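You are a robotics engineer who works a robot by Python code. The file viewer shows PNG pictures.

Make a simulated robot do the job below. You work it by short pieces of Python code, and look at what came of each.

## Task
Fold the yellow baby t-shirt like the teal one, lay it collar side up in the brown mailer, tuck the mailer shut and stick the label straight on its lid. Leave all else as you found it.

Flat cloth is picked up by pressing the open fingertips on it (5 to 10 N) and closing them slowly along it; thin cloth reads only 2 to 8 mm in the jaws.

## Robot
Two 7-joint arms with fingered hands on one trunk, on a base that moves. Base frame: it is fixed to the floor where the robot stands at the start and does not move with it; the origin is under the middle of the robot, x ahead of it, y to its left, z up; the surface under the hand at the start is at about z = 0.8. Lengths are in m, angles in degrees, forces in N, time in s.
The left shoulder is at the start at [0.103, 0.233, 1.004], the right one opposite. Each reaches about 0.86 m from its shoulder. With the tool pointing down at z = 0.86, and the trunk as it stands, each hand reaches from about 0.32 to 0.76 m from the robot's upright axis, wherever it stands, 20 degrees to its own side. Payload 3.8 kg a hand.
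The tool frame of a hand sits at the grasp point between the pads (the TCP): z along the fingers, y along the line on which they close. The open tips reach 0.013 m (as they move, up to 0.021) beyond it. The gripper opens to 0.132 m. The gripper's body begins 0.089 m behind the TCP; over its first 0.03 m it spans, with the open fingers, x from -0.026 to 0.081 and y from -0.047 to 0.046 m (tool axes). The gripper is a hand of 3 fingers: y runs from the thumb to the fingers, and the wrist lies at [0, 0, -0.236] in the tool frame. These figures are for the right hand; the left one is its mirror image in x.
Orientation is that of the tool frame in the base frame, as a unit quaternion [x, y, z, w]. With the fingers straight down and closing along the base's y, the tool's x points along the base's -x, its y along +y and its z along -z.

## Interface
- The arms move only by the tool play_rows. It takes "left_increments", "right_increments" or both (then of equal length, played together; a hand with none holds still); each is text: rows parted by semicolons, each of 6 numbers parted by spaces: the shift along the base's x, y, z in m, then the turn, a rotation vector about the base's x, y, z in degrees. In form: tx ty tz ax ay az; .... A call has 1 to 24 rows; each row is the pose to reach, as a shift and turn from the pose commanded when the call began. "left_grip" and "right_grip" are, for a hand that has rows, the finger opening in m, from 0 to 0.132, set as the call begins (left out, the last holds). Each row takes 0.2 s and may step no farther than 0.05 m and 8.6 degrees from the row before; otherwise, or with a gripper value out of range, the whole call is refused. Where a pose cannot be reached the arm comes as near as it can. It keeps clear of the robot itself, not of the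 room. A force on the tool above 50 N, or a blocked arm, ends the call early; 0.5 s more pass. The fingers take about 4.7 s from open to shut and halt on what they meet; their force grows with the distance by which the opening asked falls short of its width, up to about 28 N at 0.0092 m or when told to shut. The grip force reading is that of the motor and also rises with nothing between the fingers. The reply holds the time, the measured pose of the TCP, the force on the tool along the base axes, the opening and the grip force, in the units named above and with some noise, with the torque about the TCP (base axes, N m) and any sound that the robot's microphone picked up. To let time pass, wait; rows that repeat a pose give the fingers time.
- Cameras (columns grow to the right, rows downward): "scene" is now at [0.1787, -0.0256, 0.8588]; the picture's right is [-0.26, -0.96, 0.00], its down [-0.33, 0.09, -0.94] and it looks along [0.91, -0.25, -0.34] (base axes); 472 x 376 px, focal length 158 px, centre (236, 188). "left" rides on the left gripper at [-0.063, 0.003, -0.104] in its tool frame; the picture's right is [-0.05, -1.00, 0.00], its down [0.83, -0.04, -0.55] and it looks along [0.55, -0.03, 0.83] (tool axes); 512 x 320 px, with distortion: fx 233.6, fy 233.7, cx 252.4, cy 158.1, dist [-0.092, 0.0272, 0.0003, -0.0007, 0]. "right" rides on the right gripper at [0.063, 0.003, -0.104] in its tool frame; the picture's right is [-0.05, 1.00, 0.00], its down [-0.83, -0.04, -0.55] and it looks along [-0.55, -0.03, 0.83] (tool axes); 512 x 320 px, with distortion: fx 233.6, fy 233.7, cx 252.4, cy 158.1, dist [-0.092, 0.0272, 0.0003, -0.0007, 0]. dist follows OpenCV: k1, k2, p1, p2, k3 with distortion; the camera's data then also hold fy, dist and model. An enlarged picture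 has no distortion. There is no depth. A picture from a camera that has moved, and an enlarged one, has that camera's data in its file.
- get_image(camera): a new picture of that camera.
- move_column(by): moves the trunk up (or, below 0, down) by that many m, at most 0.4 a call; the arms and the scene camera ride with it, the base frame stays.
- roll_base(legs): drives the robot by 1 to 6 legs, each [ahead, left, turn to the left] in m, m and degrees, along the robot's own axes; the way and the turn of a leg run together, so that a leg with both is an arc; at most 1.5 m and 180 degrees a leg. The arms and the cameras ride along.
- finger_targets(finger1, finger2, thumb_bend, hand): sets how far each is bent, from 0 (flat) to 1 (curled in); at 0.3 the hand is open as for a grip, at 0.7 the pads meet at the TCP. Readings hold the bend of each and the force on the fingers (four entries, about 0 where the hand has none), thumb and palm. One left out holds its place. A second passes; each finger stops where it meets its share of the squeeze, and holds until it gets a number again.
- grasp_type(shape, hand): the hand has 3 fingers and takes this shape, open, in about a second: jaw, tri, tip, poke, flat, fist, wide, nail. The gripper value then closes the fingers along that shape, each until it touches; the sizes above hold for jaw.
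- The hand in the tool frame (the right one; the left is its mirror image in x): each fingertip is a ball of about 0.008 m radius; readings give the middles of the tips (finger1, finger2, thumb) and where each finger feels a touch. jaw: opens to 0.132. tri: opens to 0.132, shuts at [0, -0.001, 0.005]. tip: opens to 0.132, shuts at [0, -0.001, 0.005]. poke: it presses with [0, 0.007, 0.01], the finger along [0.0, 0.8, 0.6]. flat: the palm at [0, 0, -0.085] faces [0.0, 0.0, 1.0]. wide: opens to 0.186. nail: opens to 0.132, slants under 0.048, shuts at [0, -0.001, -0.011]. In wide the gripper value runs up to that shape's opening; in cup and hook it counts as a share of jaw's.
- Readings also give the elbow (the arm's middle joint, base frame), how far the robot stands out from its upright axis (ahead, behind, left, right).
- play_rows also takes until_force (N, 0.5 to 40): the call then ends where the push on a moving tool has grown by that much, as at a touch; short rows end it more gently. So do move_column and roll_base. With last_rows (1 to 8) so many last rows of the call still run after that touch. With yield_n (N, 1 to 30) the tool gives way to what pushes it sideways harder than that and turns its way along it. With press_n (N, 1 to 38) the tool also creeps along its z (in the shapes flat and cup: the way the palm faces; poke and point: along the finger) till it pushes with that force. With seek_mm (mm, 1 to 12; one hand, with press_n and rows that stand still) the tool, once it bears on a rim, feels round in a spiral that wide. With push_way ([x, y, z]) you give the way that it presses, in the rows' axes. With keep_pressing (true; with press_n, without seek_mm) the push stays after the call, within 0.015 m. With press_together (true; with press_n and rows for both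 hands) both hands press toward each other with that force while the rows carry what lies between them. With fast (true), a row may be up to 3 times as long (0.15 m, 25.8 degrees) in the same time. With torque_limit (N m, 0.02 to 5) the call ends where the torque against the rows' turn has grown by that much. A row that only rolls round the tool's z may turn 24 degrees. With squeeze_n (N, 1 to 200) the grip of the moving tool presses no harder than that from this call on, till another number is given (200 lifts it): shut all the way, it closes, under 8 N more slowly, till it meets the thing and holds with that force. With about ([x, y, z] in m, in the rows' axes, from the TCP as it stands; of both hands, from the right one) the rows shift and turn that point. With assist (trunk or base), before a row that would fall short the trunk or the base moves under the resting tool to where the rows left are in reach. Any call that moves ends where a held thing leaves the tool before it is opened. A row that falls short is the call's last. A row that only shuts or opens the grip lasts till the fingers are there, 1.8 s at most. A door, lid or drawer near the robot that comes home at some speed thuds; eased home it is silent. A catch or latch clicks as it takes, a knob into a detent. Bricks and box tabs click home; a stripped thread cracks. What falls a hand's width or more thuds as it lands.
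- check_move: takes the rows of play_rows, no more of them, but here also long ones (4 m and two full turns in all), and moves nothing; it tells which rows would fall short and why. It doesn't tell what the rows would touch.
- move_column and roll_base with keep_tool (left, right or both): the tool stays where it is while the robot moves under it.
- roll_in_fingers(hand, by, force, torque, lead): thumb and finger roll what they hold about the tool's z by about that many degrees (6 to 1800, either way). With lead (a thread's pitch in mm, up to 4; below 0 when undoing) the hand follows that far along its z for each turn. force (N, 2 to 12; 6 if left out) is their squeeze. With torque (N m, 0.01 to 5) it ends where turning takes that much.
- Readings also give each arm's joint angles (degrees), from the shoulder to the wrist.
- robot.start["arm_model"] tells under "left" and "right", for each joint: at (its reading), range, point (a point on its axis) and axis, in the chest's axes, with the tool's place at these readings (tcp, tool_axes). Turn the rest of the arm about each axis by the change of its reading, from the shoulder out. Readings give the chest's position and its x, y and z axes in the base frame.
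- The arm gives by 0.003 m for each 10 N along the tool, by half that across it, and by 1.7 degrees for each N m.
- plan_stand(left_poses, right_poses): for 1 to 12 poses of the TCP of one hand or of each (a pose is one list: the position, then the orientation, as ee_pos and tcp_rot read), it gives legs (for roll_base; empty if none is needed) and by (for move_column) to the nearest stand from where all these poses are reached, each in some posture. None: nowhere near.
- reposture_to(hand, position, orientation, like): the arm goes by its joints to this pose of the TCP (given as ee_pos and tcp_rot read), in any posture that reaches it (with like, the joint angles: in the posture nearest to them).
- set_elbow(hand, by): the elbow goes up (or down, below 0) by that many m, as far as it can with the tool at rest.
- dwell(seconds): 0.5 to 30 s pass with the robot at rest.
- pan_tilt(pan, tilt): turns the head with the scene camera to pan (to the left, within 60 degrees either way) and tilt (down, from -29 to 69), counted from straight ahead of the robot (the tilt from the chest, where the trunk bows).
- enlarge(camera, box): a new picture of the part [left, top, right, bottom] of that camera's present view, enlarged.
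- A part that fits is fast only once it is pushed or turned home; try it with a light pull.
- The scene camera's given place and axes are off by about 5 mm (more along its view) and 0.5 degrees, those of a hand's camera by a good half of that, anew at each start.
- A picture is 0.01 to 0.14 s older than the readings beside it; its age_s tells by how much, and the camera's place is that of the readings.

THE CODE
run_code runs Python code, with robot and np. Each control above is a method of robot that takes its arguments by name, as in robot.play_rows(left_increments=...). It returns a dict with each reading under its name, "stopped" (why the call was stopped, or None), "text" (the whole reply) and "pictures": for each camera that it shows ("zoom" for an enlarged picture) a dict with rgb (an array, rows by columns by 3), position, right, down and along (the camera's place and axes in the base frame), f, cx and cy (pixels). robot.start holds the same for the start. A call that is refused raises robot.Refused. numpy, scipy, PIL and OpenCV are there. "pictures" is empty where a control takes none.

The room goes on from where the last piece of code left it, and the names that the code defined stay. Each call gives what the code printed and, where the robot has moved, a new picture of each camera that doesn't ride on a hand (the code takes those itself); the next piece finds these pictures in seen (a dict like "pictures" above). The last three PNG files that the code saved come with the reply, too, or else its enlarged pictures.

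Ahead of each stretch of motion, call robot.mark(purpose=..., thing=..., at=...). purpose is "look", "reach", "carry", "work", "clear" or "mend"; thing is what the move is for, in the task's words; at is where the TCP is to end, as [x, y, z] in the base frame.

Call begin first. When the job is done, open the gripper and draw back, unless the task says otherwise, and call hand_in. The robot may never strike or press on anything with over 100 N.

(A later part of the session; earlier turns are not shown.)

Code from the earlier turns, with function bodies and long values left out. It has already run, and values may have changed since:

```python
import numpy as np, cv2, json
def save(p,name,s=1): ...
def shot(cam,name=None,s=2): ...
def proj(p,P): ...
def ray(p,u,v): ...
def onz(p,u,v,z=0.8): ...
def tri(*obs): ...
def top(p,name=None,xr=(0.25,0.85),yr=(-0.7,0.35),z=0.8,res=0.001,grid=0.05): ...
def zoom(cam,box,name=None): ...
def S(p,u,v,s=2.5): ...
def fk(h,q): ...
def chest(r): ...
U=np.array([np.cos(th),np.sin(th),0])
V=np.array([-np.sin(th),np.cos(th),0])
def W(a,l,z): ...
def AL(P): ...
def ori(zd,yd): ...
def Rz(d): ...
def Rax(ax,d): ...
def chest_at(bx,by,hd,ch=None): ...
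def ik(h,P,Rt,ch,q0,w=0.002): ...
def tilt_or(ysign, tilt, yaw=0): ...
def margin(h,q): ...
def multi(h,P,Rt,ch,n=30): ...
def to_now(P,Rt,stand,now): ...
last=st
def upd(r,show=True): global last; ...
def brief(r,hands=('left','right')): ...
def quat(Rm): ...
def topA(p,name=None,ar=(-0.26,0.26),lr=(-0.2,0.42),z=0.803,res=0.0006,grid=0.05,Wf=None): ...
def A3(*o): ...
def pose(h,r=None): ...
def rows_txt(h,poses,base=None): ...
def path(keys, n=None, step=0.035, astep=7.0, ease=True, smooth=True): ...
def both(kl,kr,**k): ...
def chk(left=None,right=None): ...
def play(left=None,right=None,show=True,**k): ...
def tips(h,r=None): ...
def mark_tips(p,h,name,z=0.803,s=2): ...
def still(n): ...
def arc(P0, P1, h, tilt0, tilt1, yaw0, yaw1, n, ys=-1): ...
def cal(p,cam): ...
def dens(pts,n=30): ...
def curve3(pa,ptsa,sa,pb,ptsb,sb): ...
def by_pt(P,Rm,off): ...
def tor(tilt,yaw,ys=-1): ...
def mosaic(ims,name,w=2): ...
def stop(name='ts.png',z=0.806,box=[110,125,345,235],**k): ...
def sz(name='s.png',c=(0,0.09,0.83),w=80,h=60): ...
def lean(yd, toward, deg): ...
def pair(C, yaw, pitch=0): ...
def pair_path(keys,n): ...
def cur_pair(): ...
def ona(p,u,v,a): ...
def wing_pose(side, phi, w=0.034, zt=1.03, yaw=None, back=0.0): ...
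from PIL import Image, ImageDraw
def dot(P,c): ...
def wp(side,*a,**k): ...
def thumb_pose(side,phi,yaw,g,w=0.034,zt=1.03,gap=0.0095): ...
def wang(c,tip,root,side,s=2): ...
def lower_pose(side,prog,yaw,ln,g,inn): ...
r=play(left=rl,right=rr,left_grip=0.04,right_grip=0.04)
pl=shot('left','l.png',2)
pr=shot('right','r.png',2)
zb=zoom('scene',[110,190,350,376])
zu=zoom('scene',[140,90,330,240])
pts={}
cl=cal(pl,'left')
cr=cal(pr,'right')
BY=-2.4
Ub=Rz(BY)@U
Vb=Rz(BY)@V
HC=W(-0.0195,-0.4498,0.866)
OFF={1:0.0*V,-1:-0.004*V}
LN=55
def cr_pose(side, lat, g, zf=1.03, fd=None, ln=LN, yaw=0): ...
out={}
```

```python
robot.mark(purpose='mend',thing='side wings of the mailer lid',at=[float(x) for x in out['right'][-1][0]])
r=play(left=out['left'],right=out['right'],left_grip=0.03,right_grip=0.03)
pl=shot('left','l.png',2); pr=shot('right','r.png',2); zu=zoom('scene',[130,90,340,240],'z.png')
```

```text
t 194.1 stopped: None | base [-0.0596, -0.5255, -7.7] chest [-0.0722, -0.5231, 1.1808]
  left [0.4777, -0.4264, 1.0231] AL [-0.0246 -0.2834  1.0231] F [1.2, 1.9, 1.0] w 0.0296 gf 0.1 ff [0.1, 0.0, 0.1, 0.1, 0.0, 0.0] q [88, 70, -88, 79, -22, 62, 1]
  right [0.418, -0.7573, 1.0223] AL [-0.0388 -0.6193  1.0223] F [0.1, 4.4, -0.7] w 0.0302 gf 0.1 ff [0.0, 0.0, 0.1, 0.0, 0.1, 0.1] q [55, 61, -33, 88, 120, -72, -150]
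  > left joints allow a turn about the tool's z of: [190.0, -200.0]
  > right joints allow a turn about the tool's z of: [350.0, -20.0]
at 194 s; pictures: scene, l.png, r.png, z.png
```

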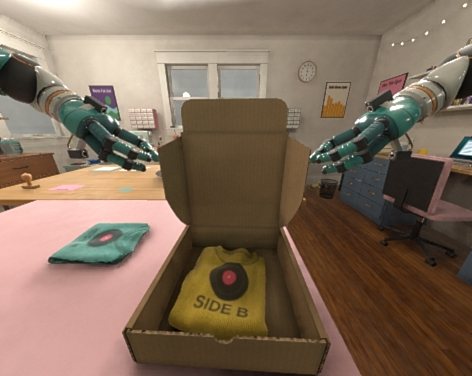

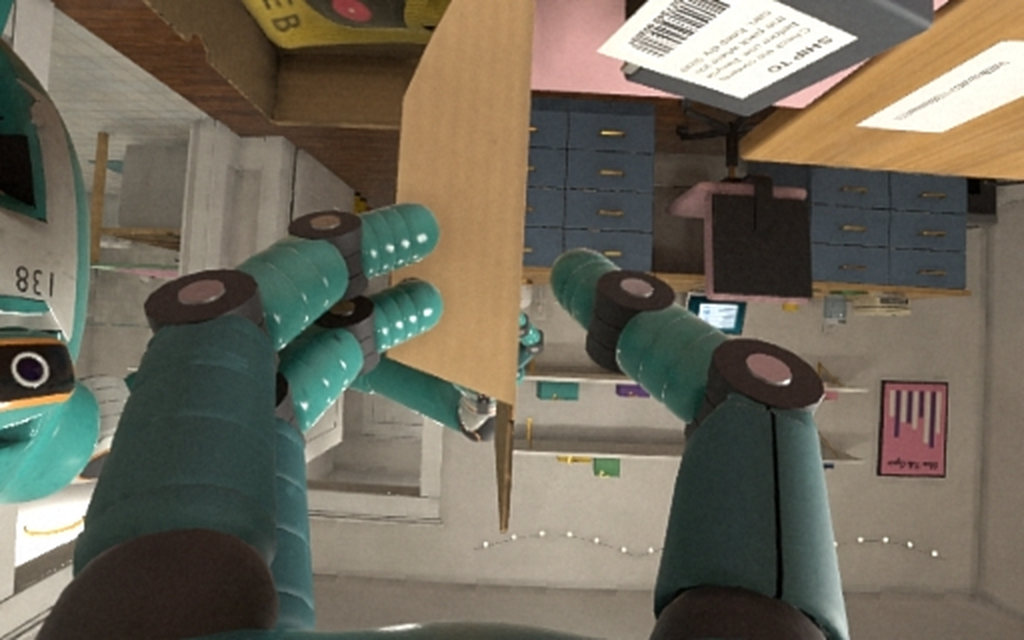

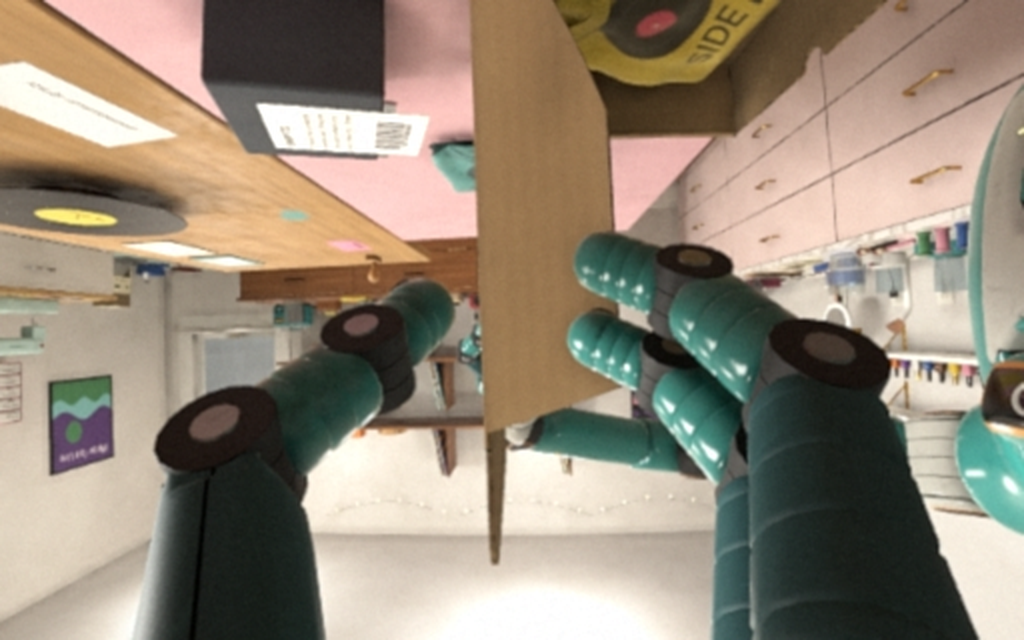

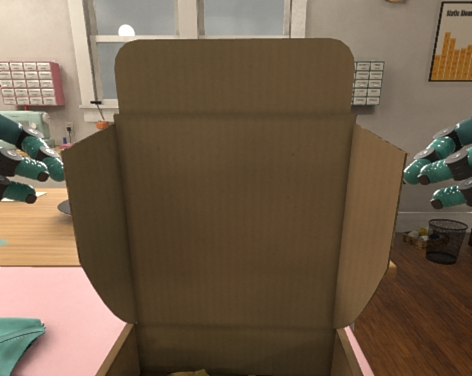

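```python
def BFc(P): 
    d=np.array(P)-HC; return np.array([-d@Ub,d@Vb,P[2]])
def onlat(c,u,v,lat):
    o=np.array(c['position']); d=np.array(ray(c,u,v)); d=d[-1] if d.ndim>1 else d
    t=(lat-(o-HC)@Vb)/(d@Vb); return o+t*d
cl=cal(pl,'left'); cr=cal(pr,'right')
print(ray(cl,260,135))
for c,pp,side,h in ((cl,[(521,270),(514,400),(528,100),(504,530)],1,'left'),(cr,[(480,290),(486,430),(476,100),(495,562)],-1,'right')):
    for u,v in pp: print(h,np.round(BFc(onlat(c,u/2,v/2,side*0.103)),4))
    print('tips',[np.round(BFc(np.array(t)),4) for t in tips(h)])
print('wing tip L',np.round(BFc(onz(cl,388/2,354/2,1.048)),4),'wing corner low',np.round(BFc(onz(cl,403/2,97/2,0.957)),4))
print('wing corner low R',np.round(BFc(onz(cr,607/2,112/2,0.957)),4))
print(A3(S(zu,62,151,1),S(cl,388,354,2)))
```

```text
(array([ 0.4984, -0.306 ,  1.0339]), array([-0.1219, -0.9853, -0.1196]))
left [0.0024 0.103  1.0115]
left [0.0032 0.103  1.0632]
left [0.0021 0.103  0.9415]
left [0.005  0.103  1.1157]
tips [array([0.0347, 0.1695, 1.0099]), array([0.0355, 0.1546, 1.0305]), array([-0.0121,  0.1629,  1.0204])]
right [-0.0009 -0.103   1.009 ]
right [-0.0007 -0.103   1.0656]
right [ 0.0004 -0.103   0.9292]
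right [ 0.0008 -0.103   1.12  ]
tips [array([ 0.0353, -0.1732,  1.0101]), array([ 0.0352, -0.1593,  1.0297]), array([-0.0113, -0.1669,  1.0198])]
wing tip L [0.0569 0.0884 1.048 ] wing corner low [0.0467 0.1322 0.957 ]
wing corner low R [ 0.0455 -0.1455  0.957 ]
(array([-0.0626, -0.3209,  1.0471]), [0.002, 0.002])
at 194 s; pictures: none, as the robot has not moved
```

```python
OFF={1:-0.004*Ub,-1:-0.004*V-0.0005*Ub}
lats=[0.149,0.139,0.128,0.117,0.106,0.096,0.088,0.082,0.080]
rl=[cr_pose(1,x,0.03) for x in lats]; rr=[cr_pose(-1,x,0.03) for x in lats]
robot.mark(purpose='work',thing='side wings of the mailer lid',at=[float(x) for x in rr[-1][0]])
r=play(left=rl,right=rr)
pl=shot('left','l.png',2); pr=shot('right','r.png',2); zu=zoom('scene',[130,90,340,240],'z.png')
```

```text
t 196.4 stopped: None | base [-0.0597, -0.5255, -7.7] chest [-0.0722, -0.5231, 1.1807]
  left [0.4603, -0.4981, 1.023] AL [-0.0321 -0.3568  1.023 ] F [1.8, 5.0, 1.4] w 0.0302 gf 0.0 ff [0.0, 2.5, 0.1, 0.1, 0.9, 0.0] q [90, 65, -88, 86, -24, 53, 8]
  right [0.4305, -0.6838, 1.0238] AL [-0.0364 -0.5448  1.0238] F [-0.9, 1.1, -0.7] w 0.0304 gf 0.0 ff [0.0, 2.5, 0.0, 0.0, 0.8, 0.0] q [60, 55, -37, 91, 114, -67, -142]
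  > left joints allow a turn about the tool's z of: [200.0, -200.0]
  > right joints allow a turn about the tool's z of: [340.0, -30.0]
at 196 s; pictures: scene, l.png, r.png, z.png
```

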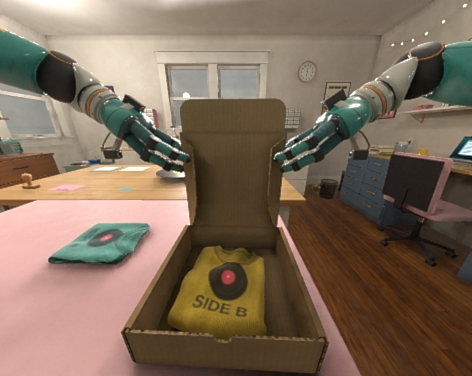

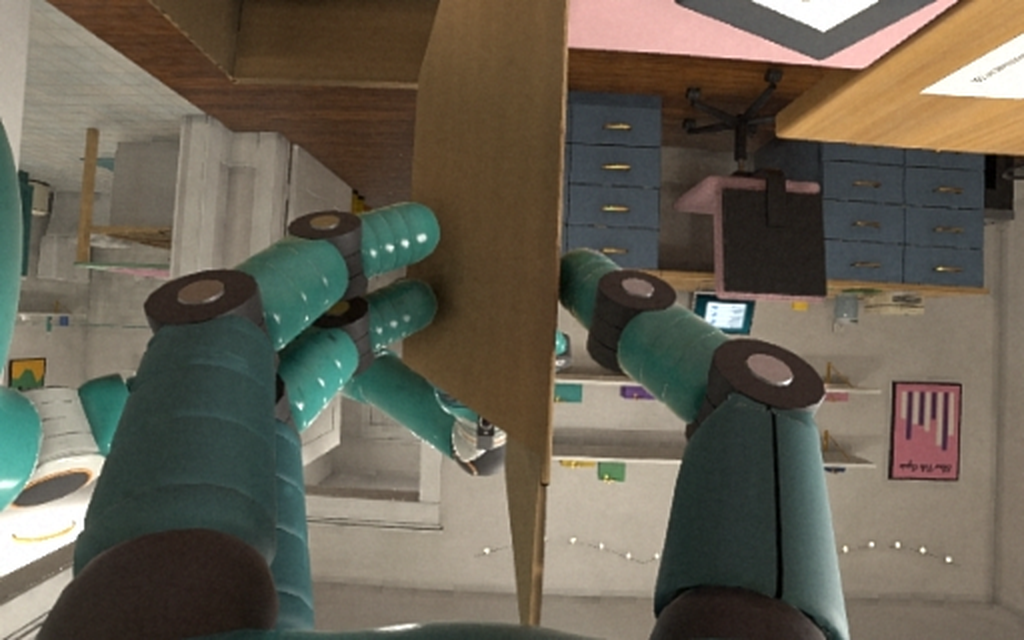

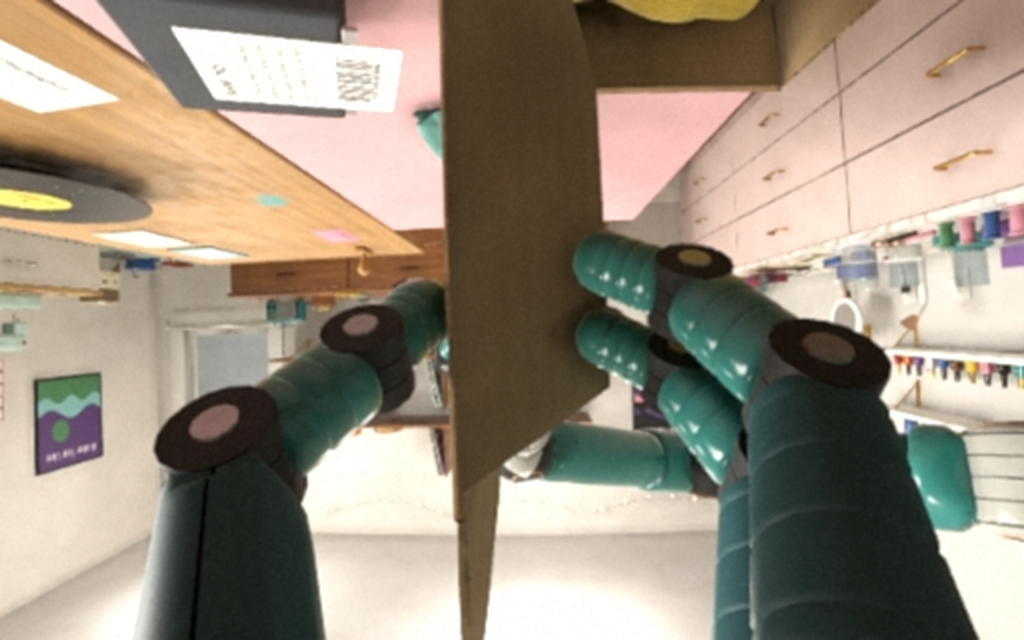

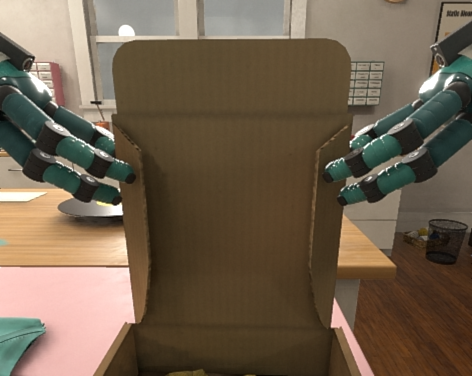

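```python
seq=[(0.079,0.026),(0.078,0.021),(0.077,0.016),(0.077,0.014),(0.077,0.014)]
rl=[cr_pose(1,x,g) for x,g in seq]; rr=[cr_pose(-1,x,g) for x,g in seq]
robot.mark(purpose='work',thing='side wings of the mailer lid',at=[float(x) for x in rr[-1][0]])
r=play(left=rl,right=rr,left_grip=0.014,right_grip=0.014,squeeze_n=12)
print(r['left_fingertips'],r['right_fingertips'])
pl=shot('left','l.png',2); pr=shot('right','r.png',2); zu=zoom('scene',[130,90,340,240],'z.png')
```

```text
t 197.9 stopped: None | base [-0.0597, -0.5255, -7.7] chest [-0.0721, -0.5231, 1.1806]
  left [0.4667, -0.5052, 1.0227] AL [-0.0248 -0.3629  1.0227] F [1.4, 2.6, 0.9] w 0.0212 gf 11.9 ff [0.0, 3.1, 0.0, 0.0, 3.4, 0.0] q [91, 64, -88, 84, -24, 52, 9]
  right [0.4393, -0.6815, 1.0228] AL [-0.028  -0.5413  1.0228] F [-0.3, 3.1, -0.7] w 0.0209 gf 11.2 ff [0.0, 2.9, 0.0, 0.0, 3.5, 0.0] q [61, 54, -38, 89, 114, -67, -143]
  > left joints allow a turn about the tool's z of: [200.0, -200.0]
  > right joints allow a turn about the tool's z of: [340.0, -30.0]
[[-0.0116, 0.0108, 0.0029], [0.0119, 0.0199, 0.0056], [-0.0008, -0.017, 0.0032]] [[0.0115, 0.0112, 0.0029], [-0.0114, 0.0208, 0.0042], [0.0006, -0.0171, 0.003]]
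at 198 s; pictures: scene, l.png, r.png, z.png
```

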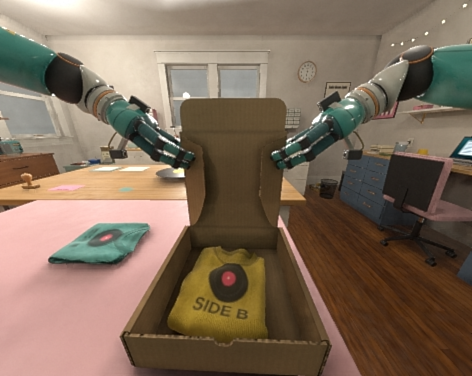

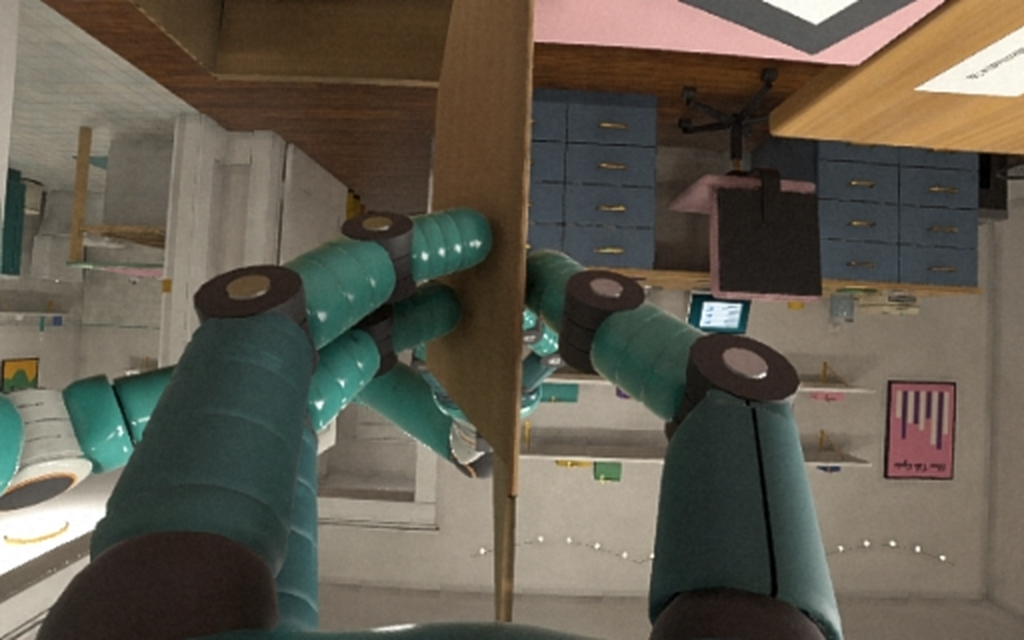

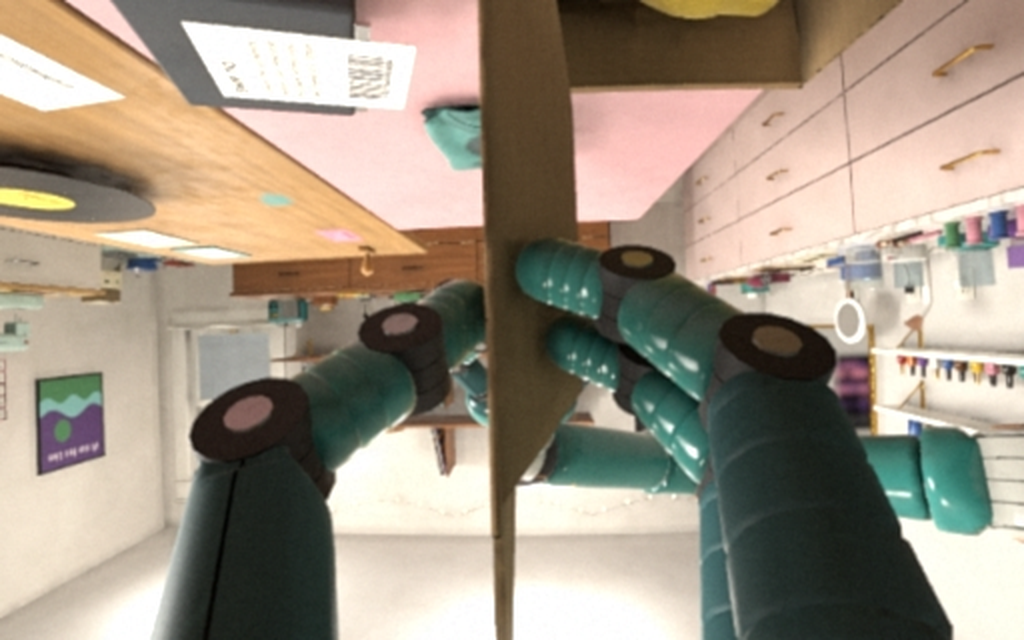

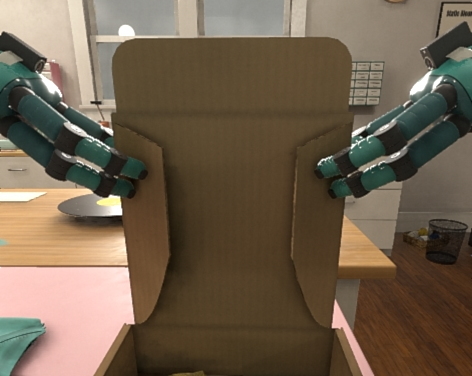

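```python
g=robot.get_image(camera='left'); print(g.get('left_fingertips'),g.get('left_grip_width'),g.get('left_finger forces'))
zu=zoom('scene',[170,110,300,230]); Image.fromarray(zu['rgb']).resize((zu['rgb'].shape[1]*2,zu['rgb'].shape[0]*2),Image.LANCZOS).save('zu.png')
cl=cal(pl,'left'); cr=cal(pr,'right')
for c,(u,v),side in ((cl,(433,175),1),(cr,(578,190),-1)):
    for lat in (0.052,0.056,0.06): print(side,np.round(BFc(onlat(c,u/2,v/2,side*lat)),4))
for c,(u,v),side in ((cl,(530,175),1),(cr,(484,190),-1)): print(side,np.round(BFc(onlat(c,u/2,v/2,side*0.103)),4))
```

```text
None None None
1 [0.032  0.052  0.9835]
1 [0.0315 0.056  0.9848]
1 [0.0309 0.06   0.9861]
-1 [ 0.0294 -0.052   0.9788]
-1 [ 0.0288 -0.056   0.9799]
-1 [ 0.0282 -0.06    0.9811]
1 [0.0031 0.103  0.9988]
-1 [-0.0003 -0.103   0.9925]
at 198 s; pictures: zu.png
```

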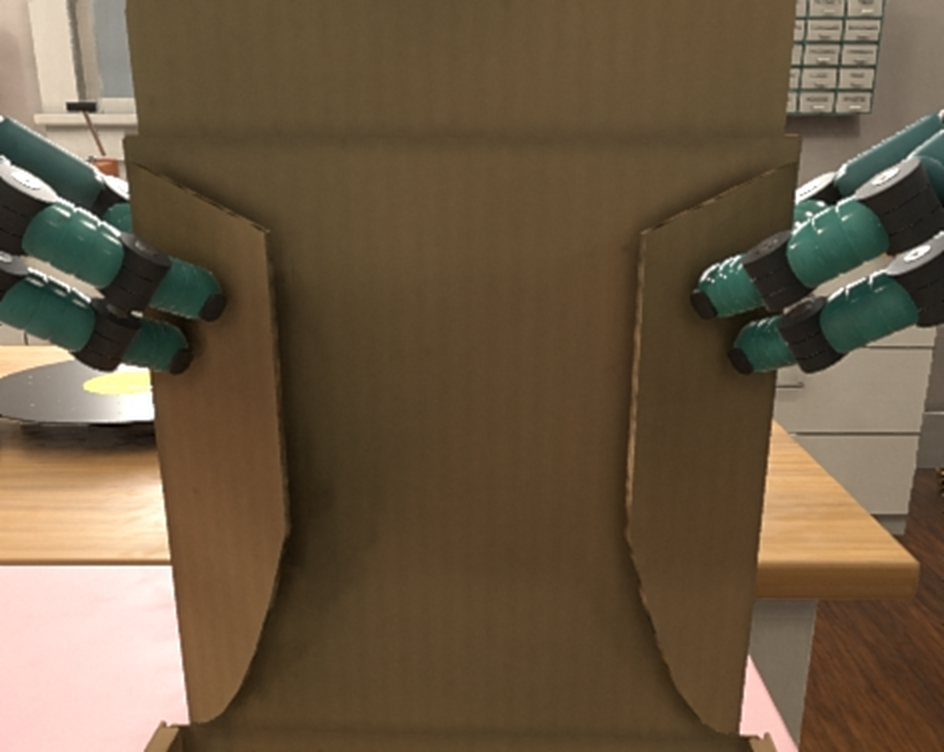

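```python
seq=[(0.078,0.022),(0.083,0.03),(0.092,0.034),(0.103,0.034),(0.115,0.034),(0.127,0.034),(0.137,0.034),(0.142,0.034)]
rl=[cr_pose(1,x,g,fd=g+0.004) for x,g in seq]; rr=[cr_pose(-1,x,g,fd=g+0.004) for x,g in seq]
robot.mark(purpose='clear',thing='side wings of the mailer lid',at=[float(x) for x in rr[-1][0]])
r=play(left=rl,right=rr,left_grip=0.034,right_grip=0.034,squeeze_n=200)
pl=shot('left','l.png',2); pr=shot('right','r.png',2)
zu=zoom('scene',[150,90,320,250]); Image.fromarray(zu['rgb']).resize((zu['rgb'].shape[1]*3,zu['rgb'].shape[0]*3),Image.LANCZOS).save('zu.png')
```

```text
t 200.6 stopped: None | base [-0.0597, -0.5255, -7.7] chest [-0.0717, -0.5232, 1.1802]
  left [0.4703, -0.4383, 1.0235] AL [-0.0303 -0.2962  1.0235] F [1.2, 1.8, 0.6] w 0.0339 gf 0.1 ff [0.1, 0.1, 0.1, 0.1, 0.0, 0.1] q [89, 70, -88, 82, -22, 60, 3]
  right [0.4194, -0.7441, 1.0226] AL [-0.0392 -0.606   1.0226] F [-0.2, 4.0, -0.8] w 0.0328 gf 0.0 ff [0.0, 0.1, 0.1, 0.0, 0.0, 0.0] q [56, 61, -34, 90, 120, -70, -148]
  > left joints allow a turn about the tool's z of: [200.0, -200.0]
  > right joints allow a turn about the tool's z of: [350.0, -30.0]
at 201 s; pictures: scene, l.png, r.png, zu.png
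```

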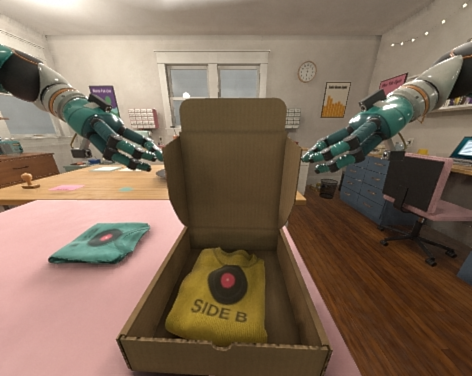

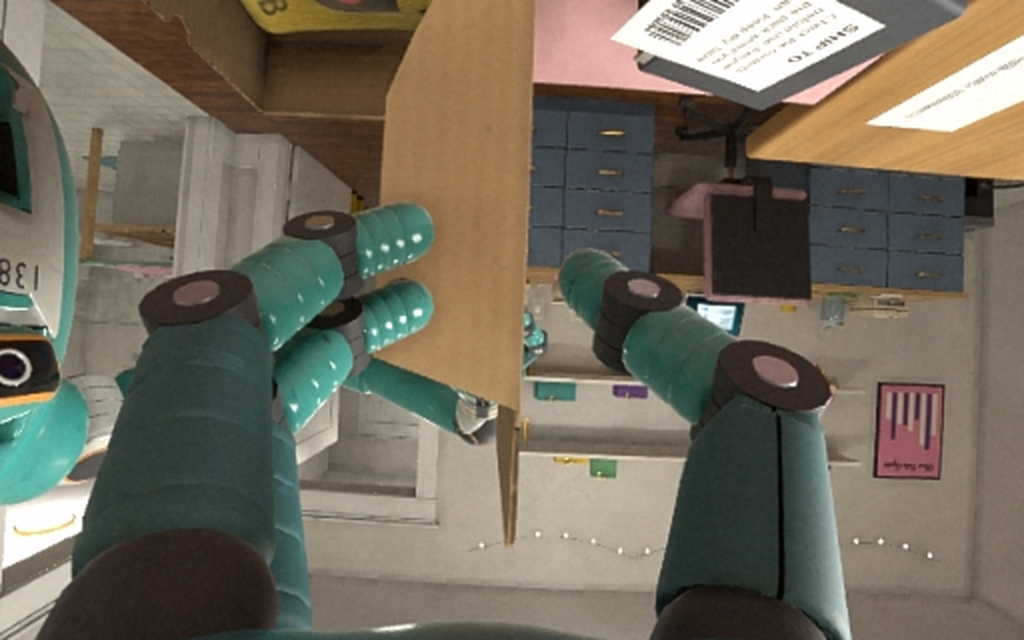

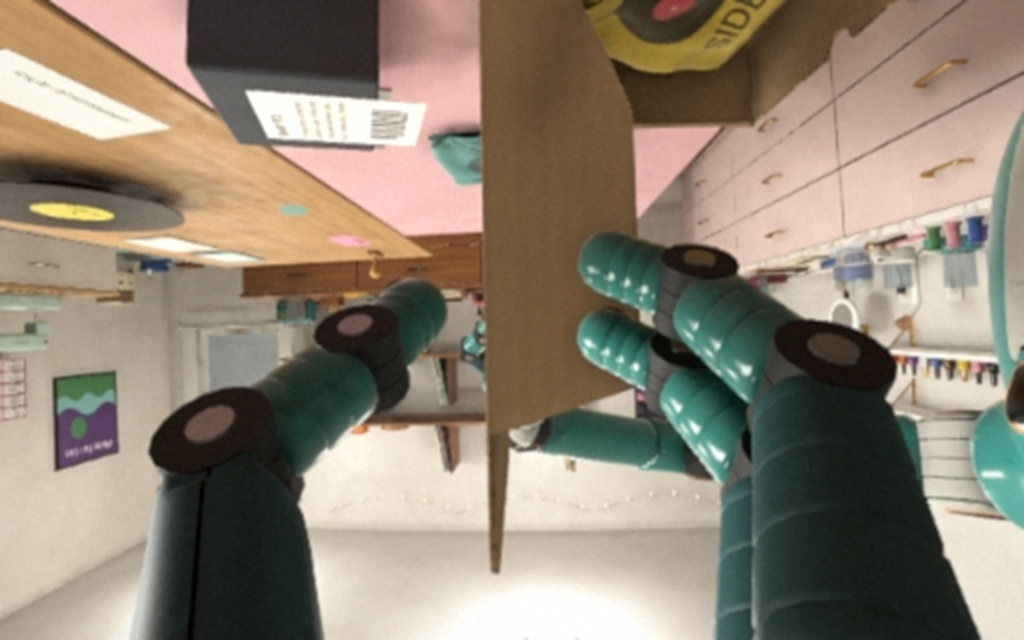

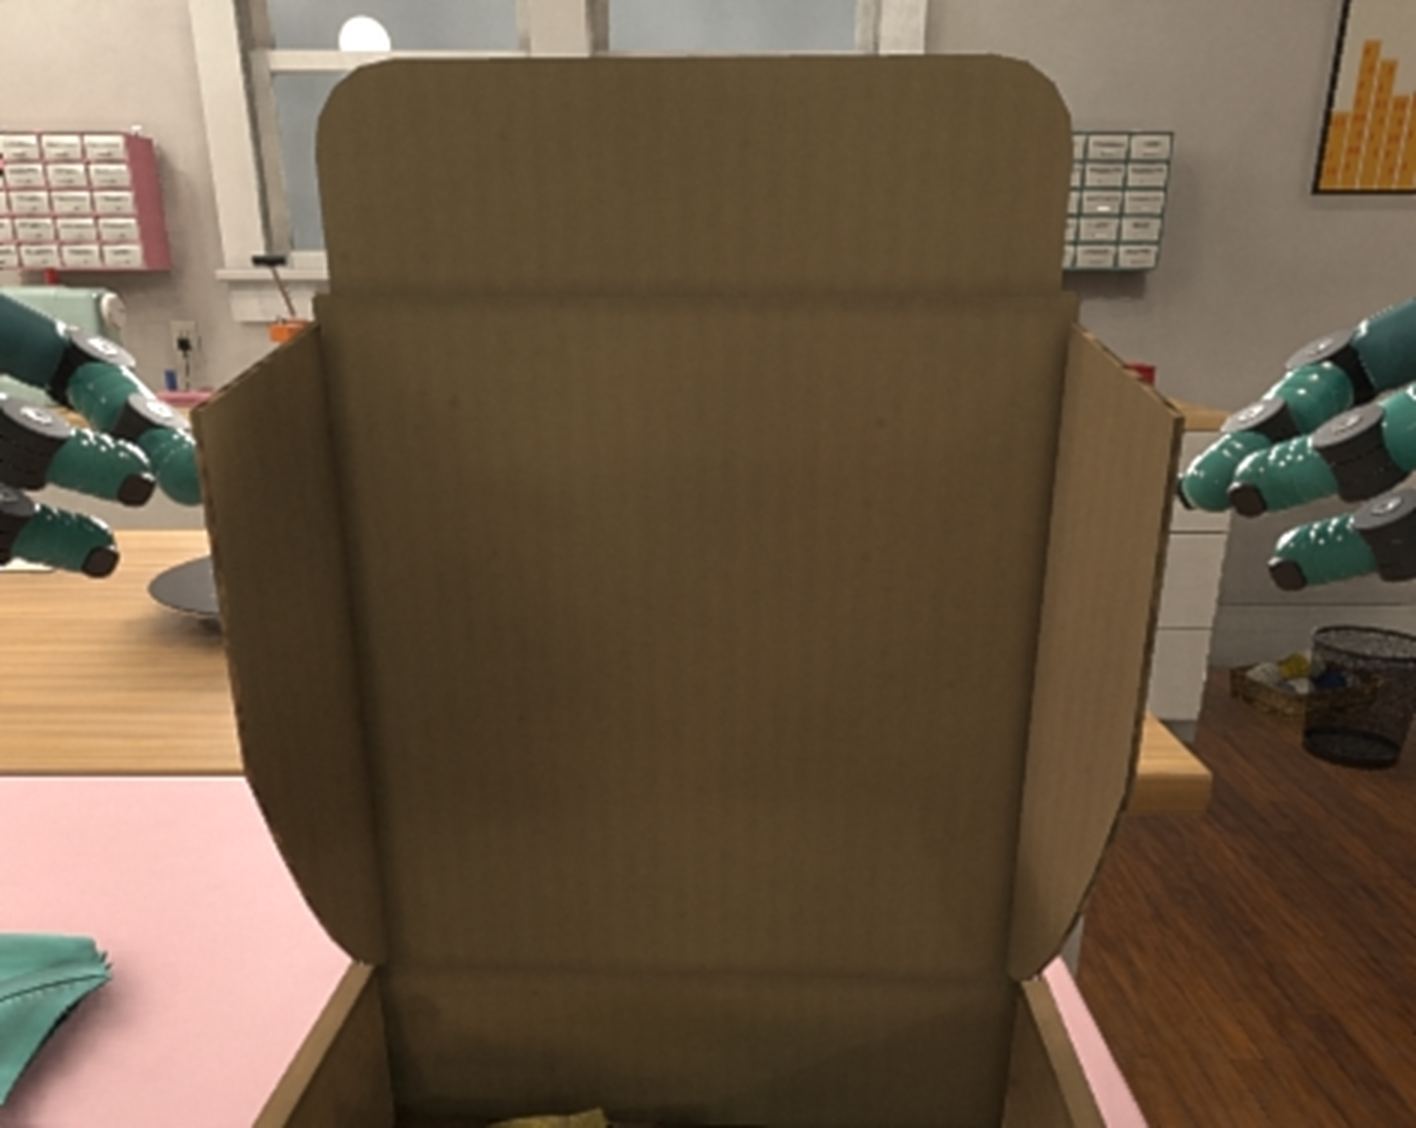

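```python
print(np.round(AL(pose('left')[0]),4),np.round(AL(pose('right')[0]),4))
cl=cal(pl,'left'); cr=cal(pr,'right')
print('cam',np.round(AL(np.array(zu['position'])),4))
for c,pp,side,h in ((cl,[(527,270),(520,404),(531,100)],1,'left'),(cr,[(483,290),(487,433),(481,100)],-1,'right')):
    for u,v in pp: print(h,np.round(BFc(onlat(c,u/2,v/2,side*0.103)),4))
print('L tip',A3(S(zu,192,408,3),S(cl,372,355,2)))
print('L low',A3(S(zu,245,775,3),S(cl,387,97,2)))
print('R low',A3(S(zu,1130,800,3),S(cr,634,115,2)))
print('L root',A3(S(zu,320,325,3),S(cl,519,406,2)))
print('R root',A3(S(zu,1075,325,3),S(cr,487,433,2)))
zb=zoom('scene',[105,190,350,376])
Image.fromarray(zb['rgb']).resize((zb['rgb'].shape[1]*3,zb['rgb'].shape[0]*3),Image.LANCZOS).save('zb.png')
zl=zoom('left',[0,0,260,130],'zl.png')
```

```text
[-0.0303 -0.2962  1.0235] [-0.0392 -0.606   1.0226]
cam [-0.3374 -0.4538  1.0772]
left [0.0056 0.103  1.0134]
left [0.006  0.103  1.0629]
left [0.0068 0.103  0.9483]
right [ 0.0017 -0.103   1.011 ]
right [ 0.001  -0.103   1.0648]
right [ 0.0037 -0.103   0.9371]
L tip (array([-0.0729, -0.3327,  1.0484]), [0.0021, 0.0021])
L low (array([-0.0724, -0.3309,  0.957 ]), [0.0004, 0.0004])
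R low (array([-0.0821, -0.56  ,  0.9525]), [0.0025, 0.0025])
L root (array([-0.0217, -0.3475,  1.0654]), [0.0017, 0.0017])
R root (array([-0.0243, -0.5494,  1.0662]), [0.0009, 0.0009])
at 201 s; pictures: zb.png, zl.png
```

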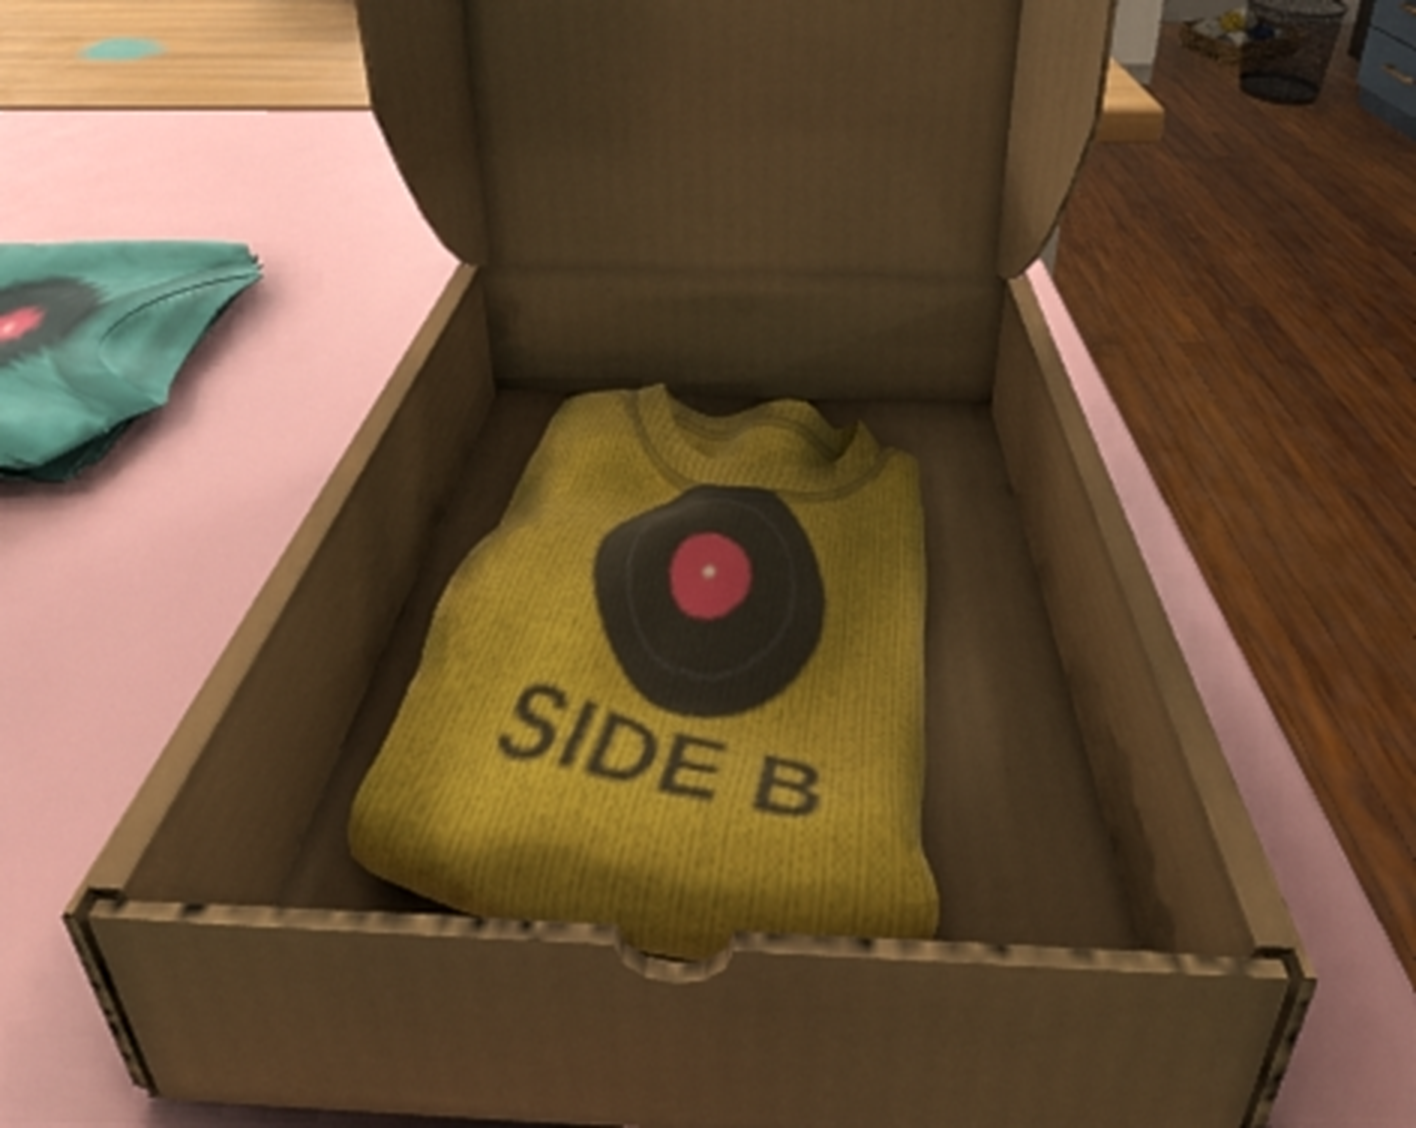

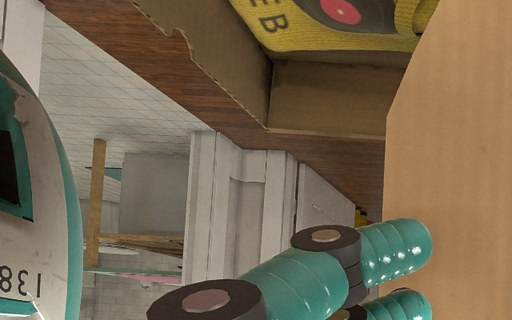

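```python
for nm,(u,v,zz) in dict(FLb=(140,1088,0.80),FLt=(64,917,0.864),FRt=(1315,981,0.864),BLt=(458,263,0.865),BRt=(1030,275,0.865),notch=(674,935,0.864),dark=(450,1124,0.80)).items():
    pts[nm]=AL(onz(zb,u/3,v/3,zz)); print(nm,np.round(pts[nm],4))
print('edge R cam',[np.round(AL(onz(cr,u/2,v/2,0.80)),3) for u,v in ((722,130),(690,160),(645,220))])
d=(pts['FLt']+pts['BLt']-pts['FRt']-pts['BRt'])/2; d2=(pts['BLt']+pts['BRt']-pts['FLt']-pts['FRt'])/2
print('yaw',np.degrees(np.arctan2(-d[0],d[1])),np.degrees(np.arctan2(d2[1],d2[0])),'len',np.linalg.norm(d2[:2]),'wid',np.linalg.norm(d[:2]))
print('hinge centre',(pts['BLt']+pts['BRt'])/2)
print(robot.start['arm_model']['right']['range'])
```

```text
FLb [-0.2306 -0.3218  0.8   ]
FLt [-0.2327 -0.3237  0.864 ]
FRt [-0.2418 -0.5532  0.864 ]
BLt [-0.0191 -0.332   0.865 ]
BRt [-0.0274 -0.5624  0.865 ]
notch [-0.2353 -0.4384  0.864 ]
dark [-0.2359 -0.3898  0.8   ]
edge R cam [array([-0.275, -0.169,  0.8  ]), array([-0.269, -0.065,  0.8  ]), array([-0.29 ,  0.325,  0.8  ])]
yaw -2.1787218372953117 -2.3425401527999217 len 0.21414851379153307 wid 0.23009783975273004
hinge centre [-0.0233 -0.4472  0.865 ]
[[-66.0, 170.0], [-23.0, 147.0], [-147.0, 147.0], [2.0, 144.0], [-164.0, 164.0], [-115.0, 115.0], [-172.0, 172.0]]
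at 201 s; pictures: none, as the robot has not moved
```

```python
BY=-2.26; Ub=Rz(BY)@U; Vb=Rz(BY)@V
HC=W(-0.0233,-0.448,0.866)
OFF={1:-0.0033*Ub,-1:-0.004*V+0.0006*Ub}
Zv=np.array([0,0,1.0])
def es(p): return Zv*np.cos(np.radians(p))-Ub*np.sin(np.radians(p))
def ed(p): return -Ub*np.cos(np.radians(p))-Zv*np.sin(np.radians(p))
def Hp(side,p,h,sf,lat,g=0.03,ln=55,td=-0.0095):
    R=Rax(Vb,-h)@Rz(BY)@lean(-U,-side*V,ln)
    sx=np.sign(-side*(R[:,0]@Vb))*0.012
    rel=-R@np.array([sx,g+0.017,0.001])   # thumb - leading finger
    df=td-rel@ed(p)
    F=HC+side*lat*Vb+sf*es(p)+df*ed(p)+OFF[side]
    return F-R@np.array([sx,g/2+0.008,0.005]),R
def spheres(P,R,g=0.03):
    o=[]
    for x in (0.012,-0.012):
        o+=[(P+R@np.array([x,g/2+0.008,0.005]),0.008),(P+R@np.array([x,g/2+0.025,-0.007]),0.012),(P+R@np.array([x,g/2+0.034,-0.022]),0.012),(P+R@np.array([x,g/2+0.043,-0.038]),0.015)]
    return o
def wallclear(P,R,side):
    m=9
    for c,rad in spheres(P,R):
        b=BFc(c-OFF[side]); dl=max(0.1045-side*b[1],side*b[1]-0.115,0); dz=max(b[2]-0.866,0); dd=max(b[0]-0.213,0)
        m=min(m,np.sqrt(dl*dl+dz*dz+dd*dd)-rad)
    return m
for hf in (0.4,0.6,0.8):
    ks=[(p,p*hf,0.17-0.012*p/60,0.086) for p in (0,15,30,45,55,60,63)]
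    L=[Hp(1,*k) for k in ks]; Rr=[Hp(-1,*k) for k in ks]
    print(hf,[round(wallclear(P,R,1),3) for P,R in L])
    t=chk(L,Rr)
    ch=chest(last)
    for h,kk in (('left',L),('right',Rr)):
        q=np.array(last[h+'_joint angles'],float)
        for P,R in kk: q=ik(h,P,R,ch,q)[0]
        print(h,np.round(q))
```

```text
0.4 [np.float64(0.142), np.float64(0.125), np.float64(0.098), np.float64(0.065), np.float64(0.041), np.float64(0.028), np.float64(0.021)]
every row is in reach
left fingertips at the last pose, as now bent (base frame): [[0.33, -0.466, 0.899], [0.318, -0.478, 0.916], [0.369, -0.479, 0.93]]
right fingertips at the last pose, as now bent (base frame): [[0.298, -0.666, 0.899], [0.292, -0.651, 0.917], [0.34, -0.668, 0.931]]
left [ 69.  80. -87. 122. -37.  14. -16.]
right [  31.   65.  -38.  125.   86.  -36. -146.]
0.6 [np.float64(0.142), np.float64(0.125), np.float64(0.095), np.float64(0.06), np.float64(0.034), np.float64(0.021), np.float64(0.013)]
every row is in reach
left fingertips at the last pose, as now bent (base frame): [[0.331, -0.466, 0.895], [0.316, -0.477, 0.91], [0.362, -0.478, 0.934]]
right fingertips at the last pose, as now bent (base frame): [[0.298, -0.666, 0.895], [0.289, -0.65, 0.91], [0.333, -0.666, 0.934]]
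left [ 58.  81. -79. 126. -42.   6. -25.]
right [  24.   65.  -36.  129.   72.  -29. -148.]
0.8 [np.float64(0.142), np.float64(0.124), np.float64(0.093), np.float64(0.056), np.float64(0.03), np.float64(0.016), np.float64(0.007)]
every row is in reach
left fingertips at the last pose, as now bent (base frame): [[0.331, -0.466, 0.893], [0.314, -0.477, 0.905], [0.354, -0.476, 0.938]]
right fingertips at the last pose, as now bent (base frame): [[0.299, -0.667, 0.893], [0.287, -0.65, 0.905], [0.324, -0.665, 0.939]]
left [ 42.  79. -66. 128. -51.   1. -33.]
right [  17.   62.  -34.  131.   60.  -23. -153.]
at 201 s; pictures: scene
```

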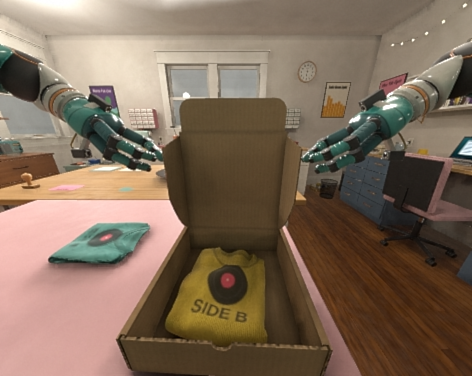

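```python
LL=0.2085
def flap_ball(th,ga,r,lat):
    K=HC+LL*es(90-th)+lat*Vb
    f=-Ub*np.cos(np.radians(ga))-Zv*np.sin(np.radians(ga)); n=-Ub*np.sin(np.radians(ga))+Zv*np.cos(np.radians(ga))
    return K+r*f+0.0095*n
def push_pose(th,ga,r,lat=-0.04,tilt=35,ln=45,g=0.07):
    R=Rax(Vb,-tilt)@Rz(BY)@lean(-U,V,ln)
    sx=-np.sign(R[:,0]@Vb)*0.012   # trailing finger
    return flap_ball(th,ga,r,lat)+OFF[-1]-R@np.array([sx,g/2+0.008,0.005]),R
ks=[push_pose(25,-25,0.044),push_pose(0,0,0.044),push_pose(0,30,0.04),push_pose(2,57,0.036),push_pose(10,77,0.033),push_pose(18,80,0.032),push_pose(18,92,0.03),push_pose(9,92,0.03)]
for P,R in ks: print(np.round(AL(P),3),'wrist',np.round(AL(P-0.236*R[:,2]),3))
t=chk(None,[Hp(-1,60,30,0.158,0.086),Hp(-1,60,30,0.158,0.14)]+ks)
RB=Rz(BY)@lean(-U,-V,15)
t=chk([Hp(1,60,30,0.158,0.086),Hp(1,60,30,0.158,0.14),(HC+np.array([0,0,0.08]),RB),(HC+np.array([0,0,0.015]),RB)],None)
```

```text
[-0.22  -0.479  1.016] wrist [-0.323 -0.642  1.153]
[-0.248 -0.478  0.91 ] wrist [-0.35  -0.641  1.047]
[-0.243 -0.478  0.889] wrist [-0.346 -0.641  1.025]
[-0.232 -0.479  0.883] wrist [-0.334 -0.642  1.019]
[-0.218 -0.479  0.907] wrist [-0.32  -0.642  1.043]
[-0.209 -0.48   0.935] wrist [-0.311 -0.643  1.072]
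[-0.202 -0.48   0.935] wrist [-0.305 -0.643  1.071]
[-0.21  -0.48   0.903] wrist [-0.312 -0.643  1.04 ]
right hand would fall short: row 3, 4, 5 (row 3: joint 4 at its end (1 is at the shoulder); short by 0.06 m and 4.0 degrees; another posture of the arm reaches the last pose; with assist the robot looks for a place from which the rows are in reach)
right fingertips at the last pose, as now bent (base frame): [[0.253, -0.598, 0.879], [0.247, -0.579, 0.892], [0.29, -0.596, 0.916]]
every row is in reach
left fingertips at the last pose, as now bent (base frame): [[0.435, -0.575, 0.873], [0.43, -0.598, 0.879], [0.482, -0.595, 0.877]]
at 201 s; pictures: scene
```

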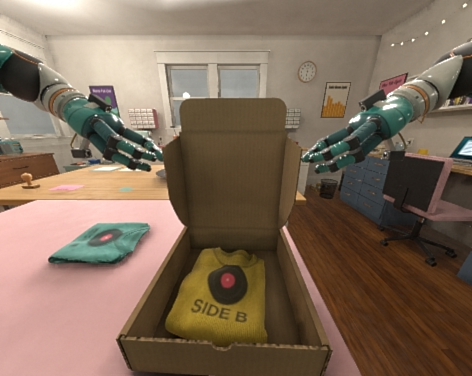

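```python
ch0=chest(last); print(type(ch0),ch0)
def ch_shift(back,dz=0,left=0):
    c=list(ch0); c[0]=np.array(c[0])-back*U+left*V+np.array([0,0,dz]); return tuple(c)
HL=[Hp(1,0,0,0.16,0.14),Hp(1,0,0,0.17,0.086),Hp(1,30,15,0.164,0.086),Hp(1,60,30,0.158,0.086),Hp(1,60,30,0.158,0.14),(HC+np.array([0,0,0.08]),RB),(HC+np.array([0,0,0.015]),RB)]
HR=[Hp(-1,0,0,0.16,0.14),Hp(-1,0,0,0.17,0.086),Hp(-1,30,15,0.164,0.086),Hp(-1,60,30,0.158,0.086),Hp(-1,60,30,0.158,0.14)]+ks
for back in (0.07,0.10):
    print(back)
    for h,kk in (('left',HL),('right',HR)):
        q=np.array(last[h+'_joint angles'],float)
        for P,R in kk:
            o=ik(h,P,R,ch_shift(back),q); q=o[0]; print(' ',h,np.round(q),round(float(o[1]),4),round(float(o[2]),2))
```

```text
<class 'tuple'> (array([-0.0717, -0.5232,  1.1802]), array([[ 0.9806,  0.1355,  0.1416],
       [-0.1341,  0.9908, -0.0194],
       [-0.1429,  0.    ,  0.9897]]))
0.07
  left [ 89.  58. -88.  59. -21.  70.  -1.] 0.0 0.0
  left [ 92.  55. -88.  64. -22.  64.   4.] 0.0 0.0
  left [ 84.  71. -87.  97. -28.  38.  -4.] 0.0 0.0
  left [ 68.  74. -81. 109. -34.  19. -21.] 0.0 0.0
  left [ 62.  79. -75. 106. -28.  28. -29.] 0.0 0.0
  left [ 107.   26. -105.   50.  -48.   66.   32.] 0.0 0.01
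  left [ 101.   23. -106.   46.  -49.   61.   30.] 0.0 0.0
  right [  65.   51.  -37.   69.  118.  -77. -156.] 0.0 0.0
  right [  68.   48.  -39.   71.  115.  -73. -151.] 0.0 0.0
  right [  51.   57.  -36.  101.  105.  -55. -149.] 0.0 0.0
  right [  36.   58.  -36.  113.   90.  -39. -157.] 0.0 0.0
  right [  30.   62.  -29.  111.  101.  -43. -169.] 0.0 0.0
  right [  42.   46.  -28.  139.   55.  -70. -116.] 0.0 0.01
  right [  26.   44.  -37.  137.   40.  -58. -123.] 0.0 0.0
  right [  25.   44.  -39.  134.   39.  -55. -126.] 0.0 0.0
  right [  26.   44.  -39.  131.   40.  -53. -127.] 0.0 0.0
  right [  29.   44.  -37.  131.   44.  -56. -126.] 0.0 0.0
  right [  33.   45.  -35.  132.   47.  -59. -124.] 0.0 0.0
  right [  34.   45.  -35.  131.   48.  -58. -125.] 0.0 0.0
  right [  30.   44.  -37.  129.   45.  -55. -127.] 0.0 0.0
0.1
  left [ 90.  50. -87.  44. -21.  77.  -3.] 0.0 0.01
  left [ 92.  48. -88.  50. -21.  71.   2.] 0.0 0.0
  left [ 85.  66. -86.  89. -27.  42.  -6.] 0.0 0.0
  left [ 70.  70. -80. 102. -32.  23. -22.] 0.0 0.0
  left [ 64.  75. -75.  99. -28.  31. -29.] 0.0 0.0
  left [ 103.   17. -102.   28.  -48.   74.   23.] 0.0 0.02
  left [  97.   11. -103.   18.  -48.   72.   18.] 0.0 0.01
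  right [  70.   47.  -38.   56.  117.  -81. -161.] 0.0 0.0
  right [  73.   43.  -40.   59.  115.  -77. -156.] 0.0 0.0
  right [  54.   54.  -36.   93.  106.  -58. -153.] 0.0 0.0
  right [  39.   55.  -36.  107.   93.  -42. -161.] 0.0 0.0
  right [  31.   55.  -23.  105.   98.  -51. -170.] 0.0 0.01
  right [  42.   42.  -26.  132.   57.  -71. -123.] 0.0 0.01
  right [  27.   41.  -33.  131.   45.  -59. -130.] 0.0 0.0
  right [  26.   40.  -35.  128.   44.  -56. -132.] 0.0 0.0
  right [  27.   40.  -35.  126.   45.  -55. -134.] 0.0 0.0
  right [  30.   40.  -33.  125.   48.  -57. -133.] 0.0 0.0
  right [  34.   41.  -31.  126.   51.  -60. -131.] 0.0 0.0
  right [  35.   41.  -31.  125.   52.  -60. -132.] 0.0 0.0
  right [  31.   40.  -33.  123.   49.  -56. -134.] 0.0 0.0
at 201 s; pictures: none, as the robot has not moved
```

```python
robot.mark(purpose='reach',thing='lid of the brown mailer',at=[float(x) for x in pose('right')[0]])
r=robot.roll_base(legs=[[-0.07,0,0]],keep_tool='both'); upd(r)
pl=shot('left','l.png',2); pr=shot('right','r.png',2)
zb=zoom('scene',[135,100,335,330])
Image.fromarray(zb['rgb']).resize((zb['rgb'].shape[1]*3,zb['rgb'].shape[0]*3),Image.LANCZOS).save('zb.png')
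```

```text
t 202.8 stopped: None | base [-0.1277, -0.5155, -7.9] chest [-0.1411, -0.5136, 1.1803]
  left [0.4703, -0.4379, 1.0233] AL [-0.0303 -0.2958  1.0233] F [1.2, 1.7, 0.7] w 0.0339 gf 0.1 ff [0.0, 0.0, 0.0, 0.0, 0.1, 0.1] q [89, 57, -87, 57, -22, 72, 0]
  right [0.4196, -0.7437, 1.0229] AL [-0.0391 -0.6056  1.0229] F [-0.1, 4.2, -0.9] w 0.0328 gf 0.1 ff [0.0, 0.0, 0.0, 0.0, 0.0, 0.0] q [65, 51, -36, 67, 117, -78, -156]
at 203 s; pictures: scene, l.png, r.png, zb.png
```

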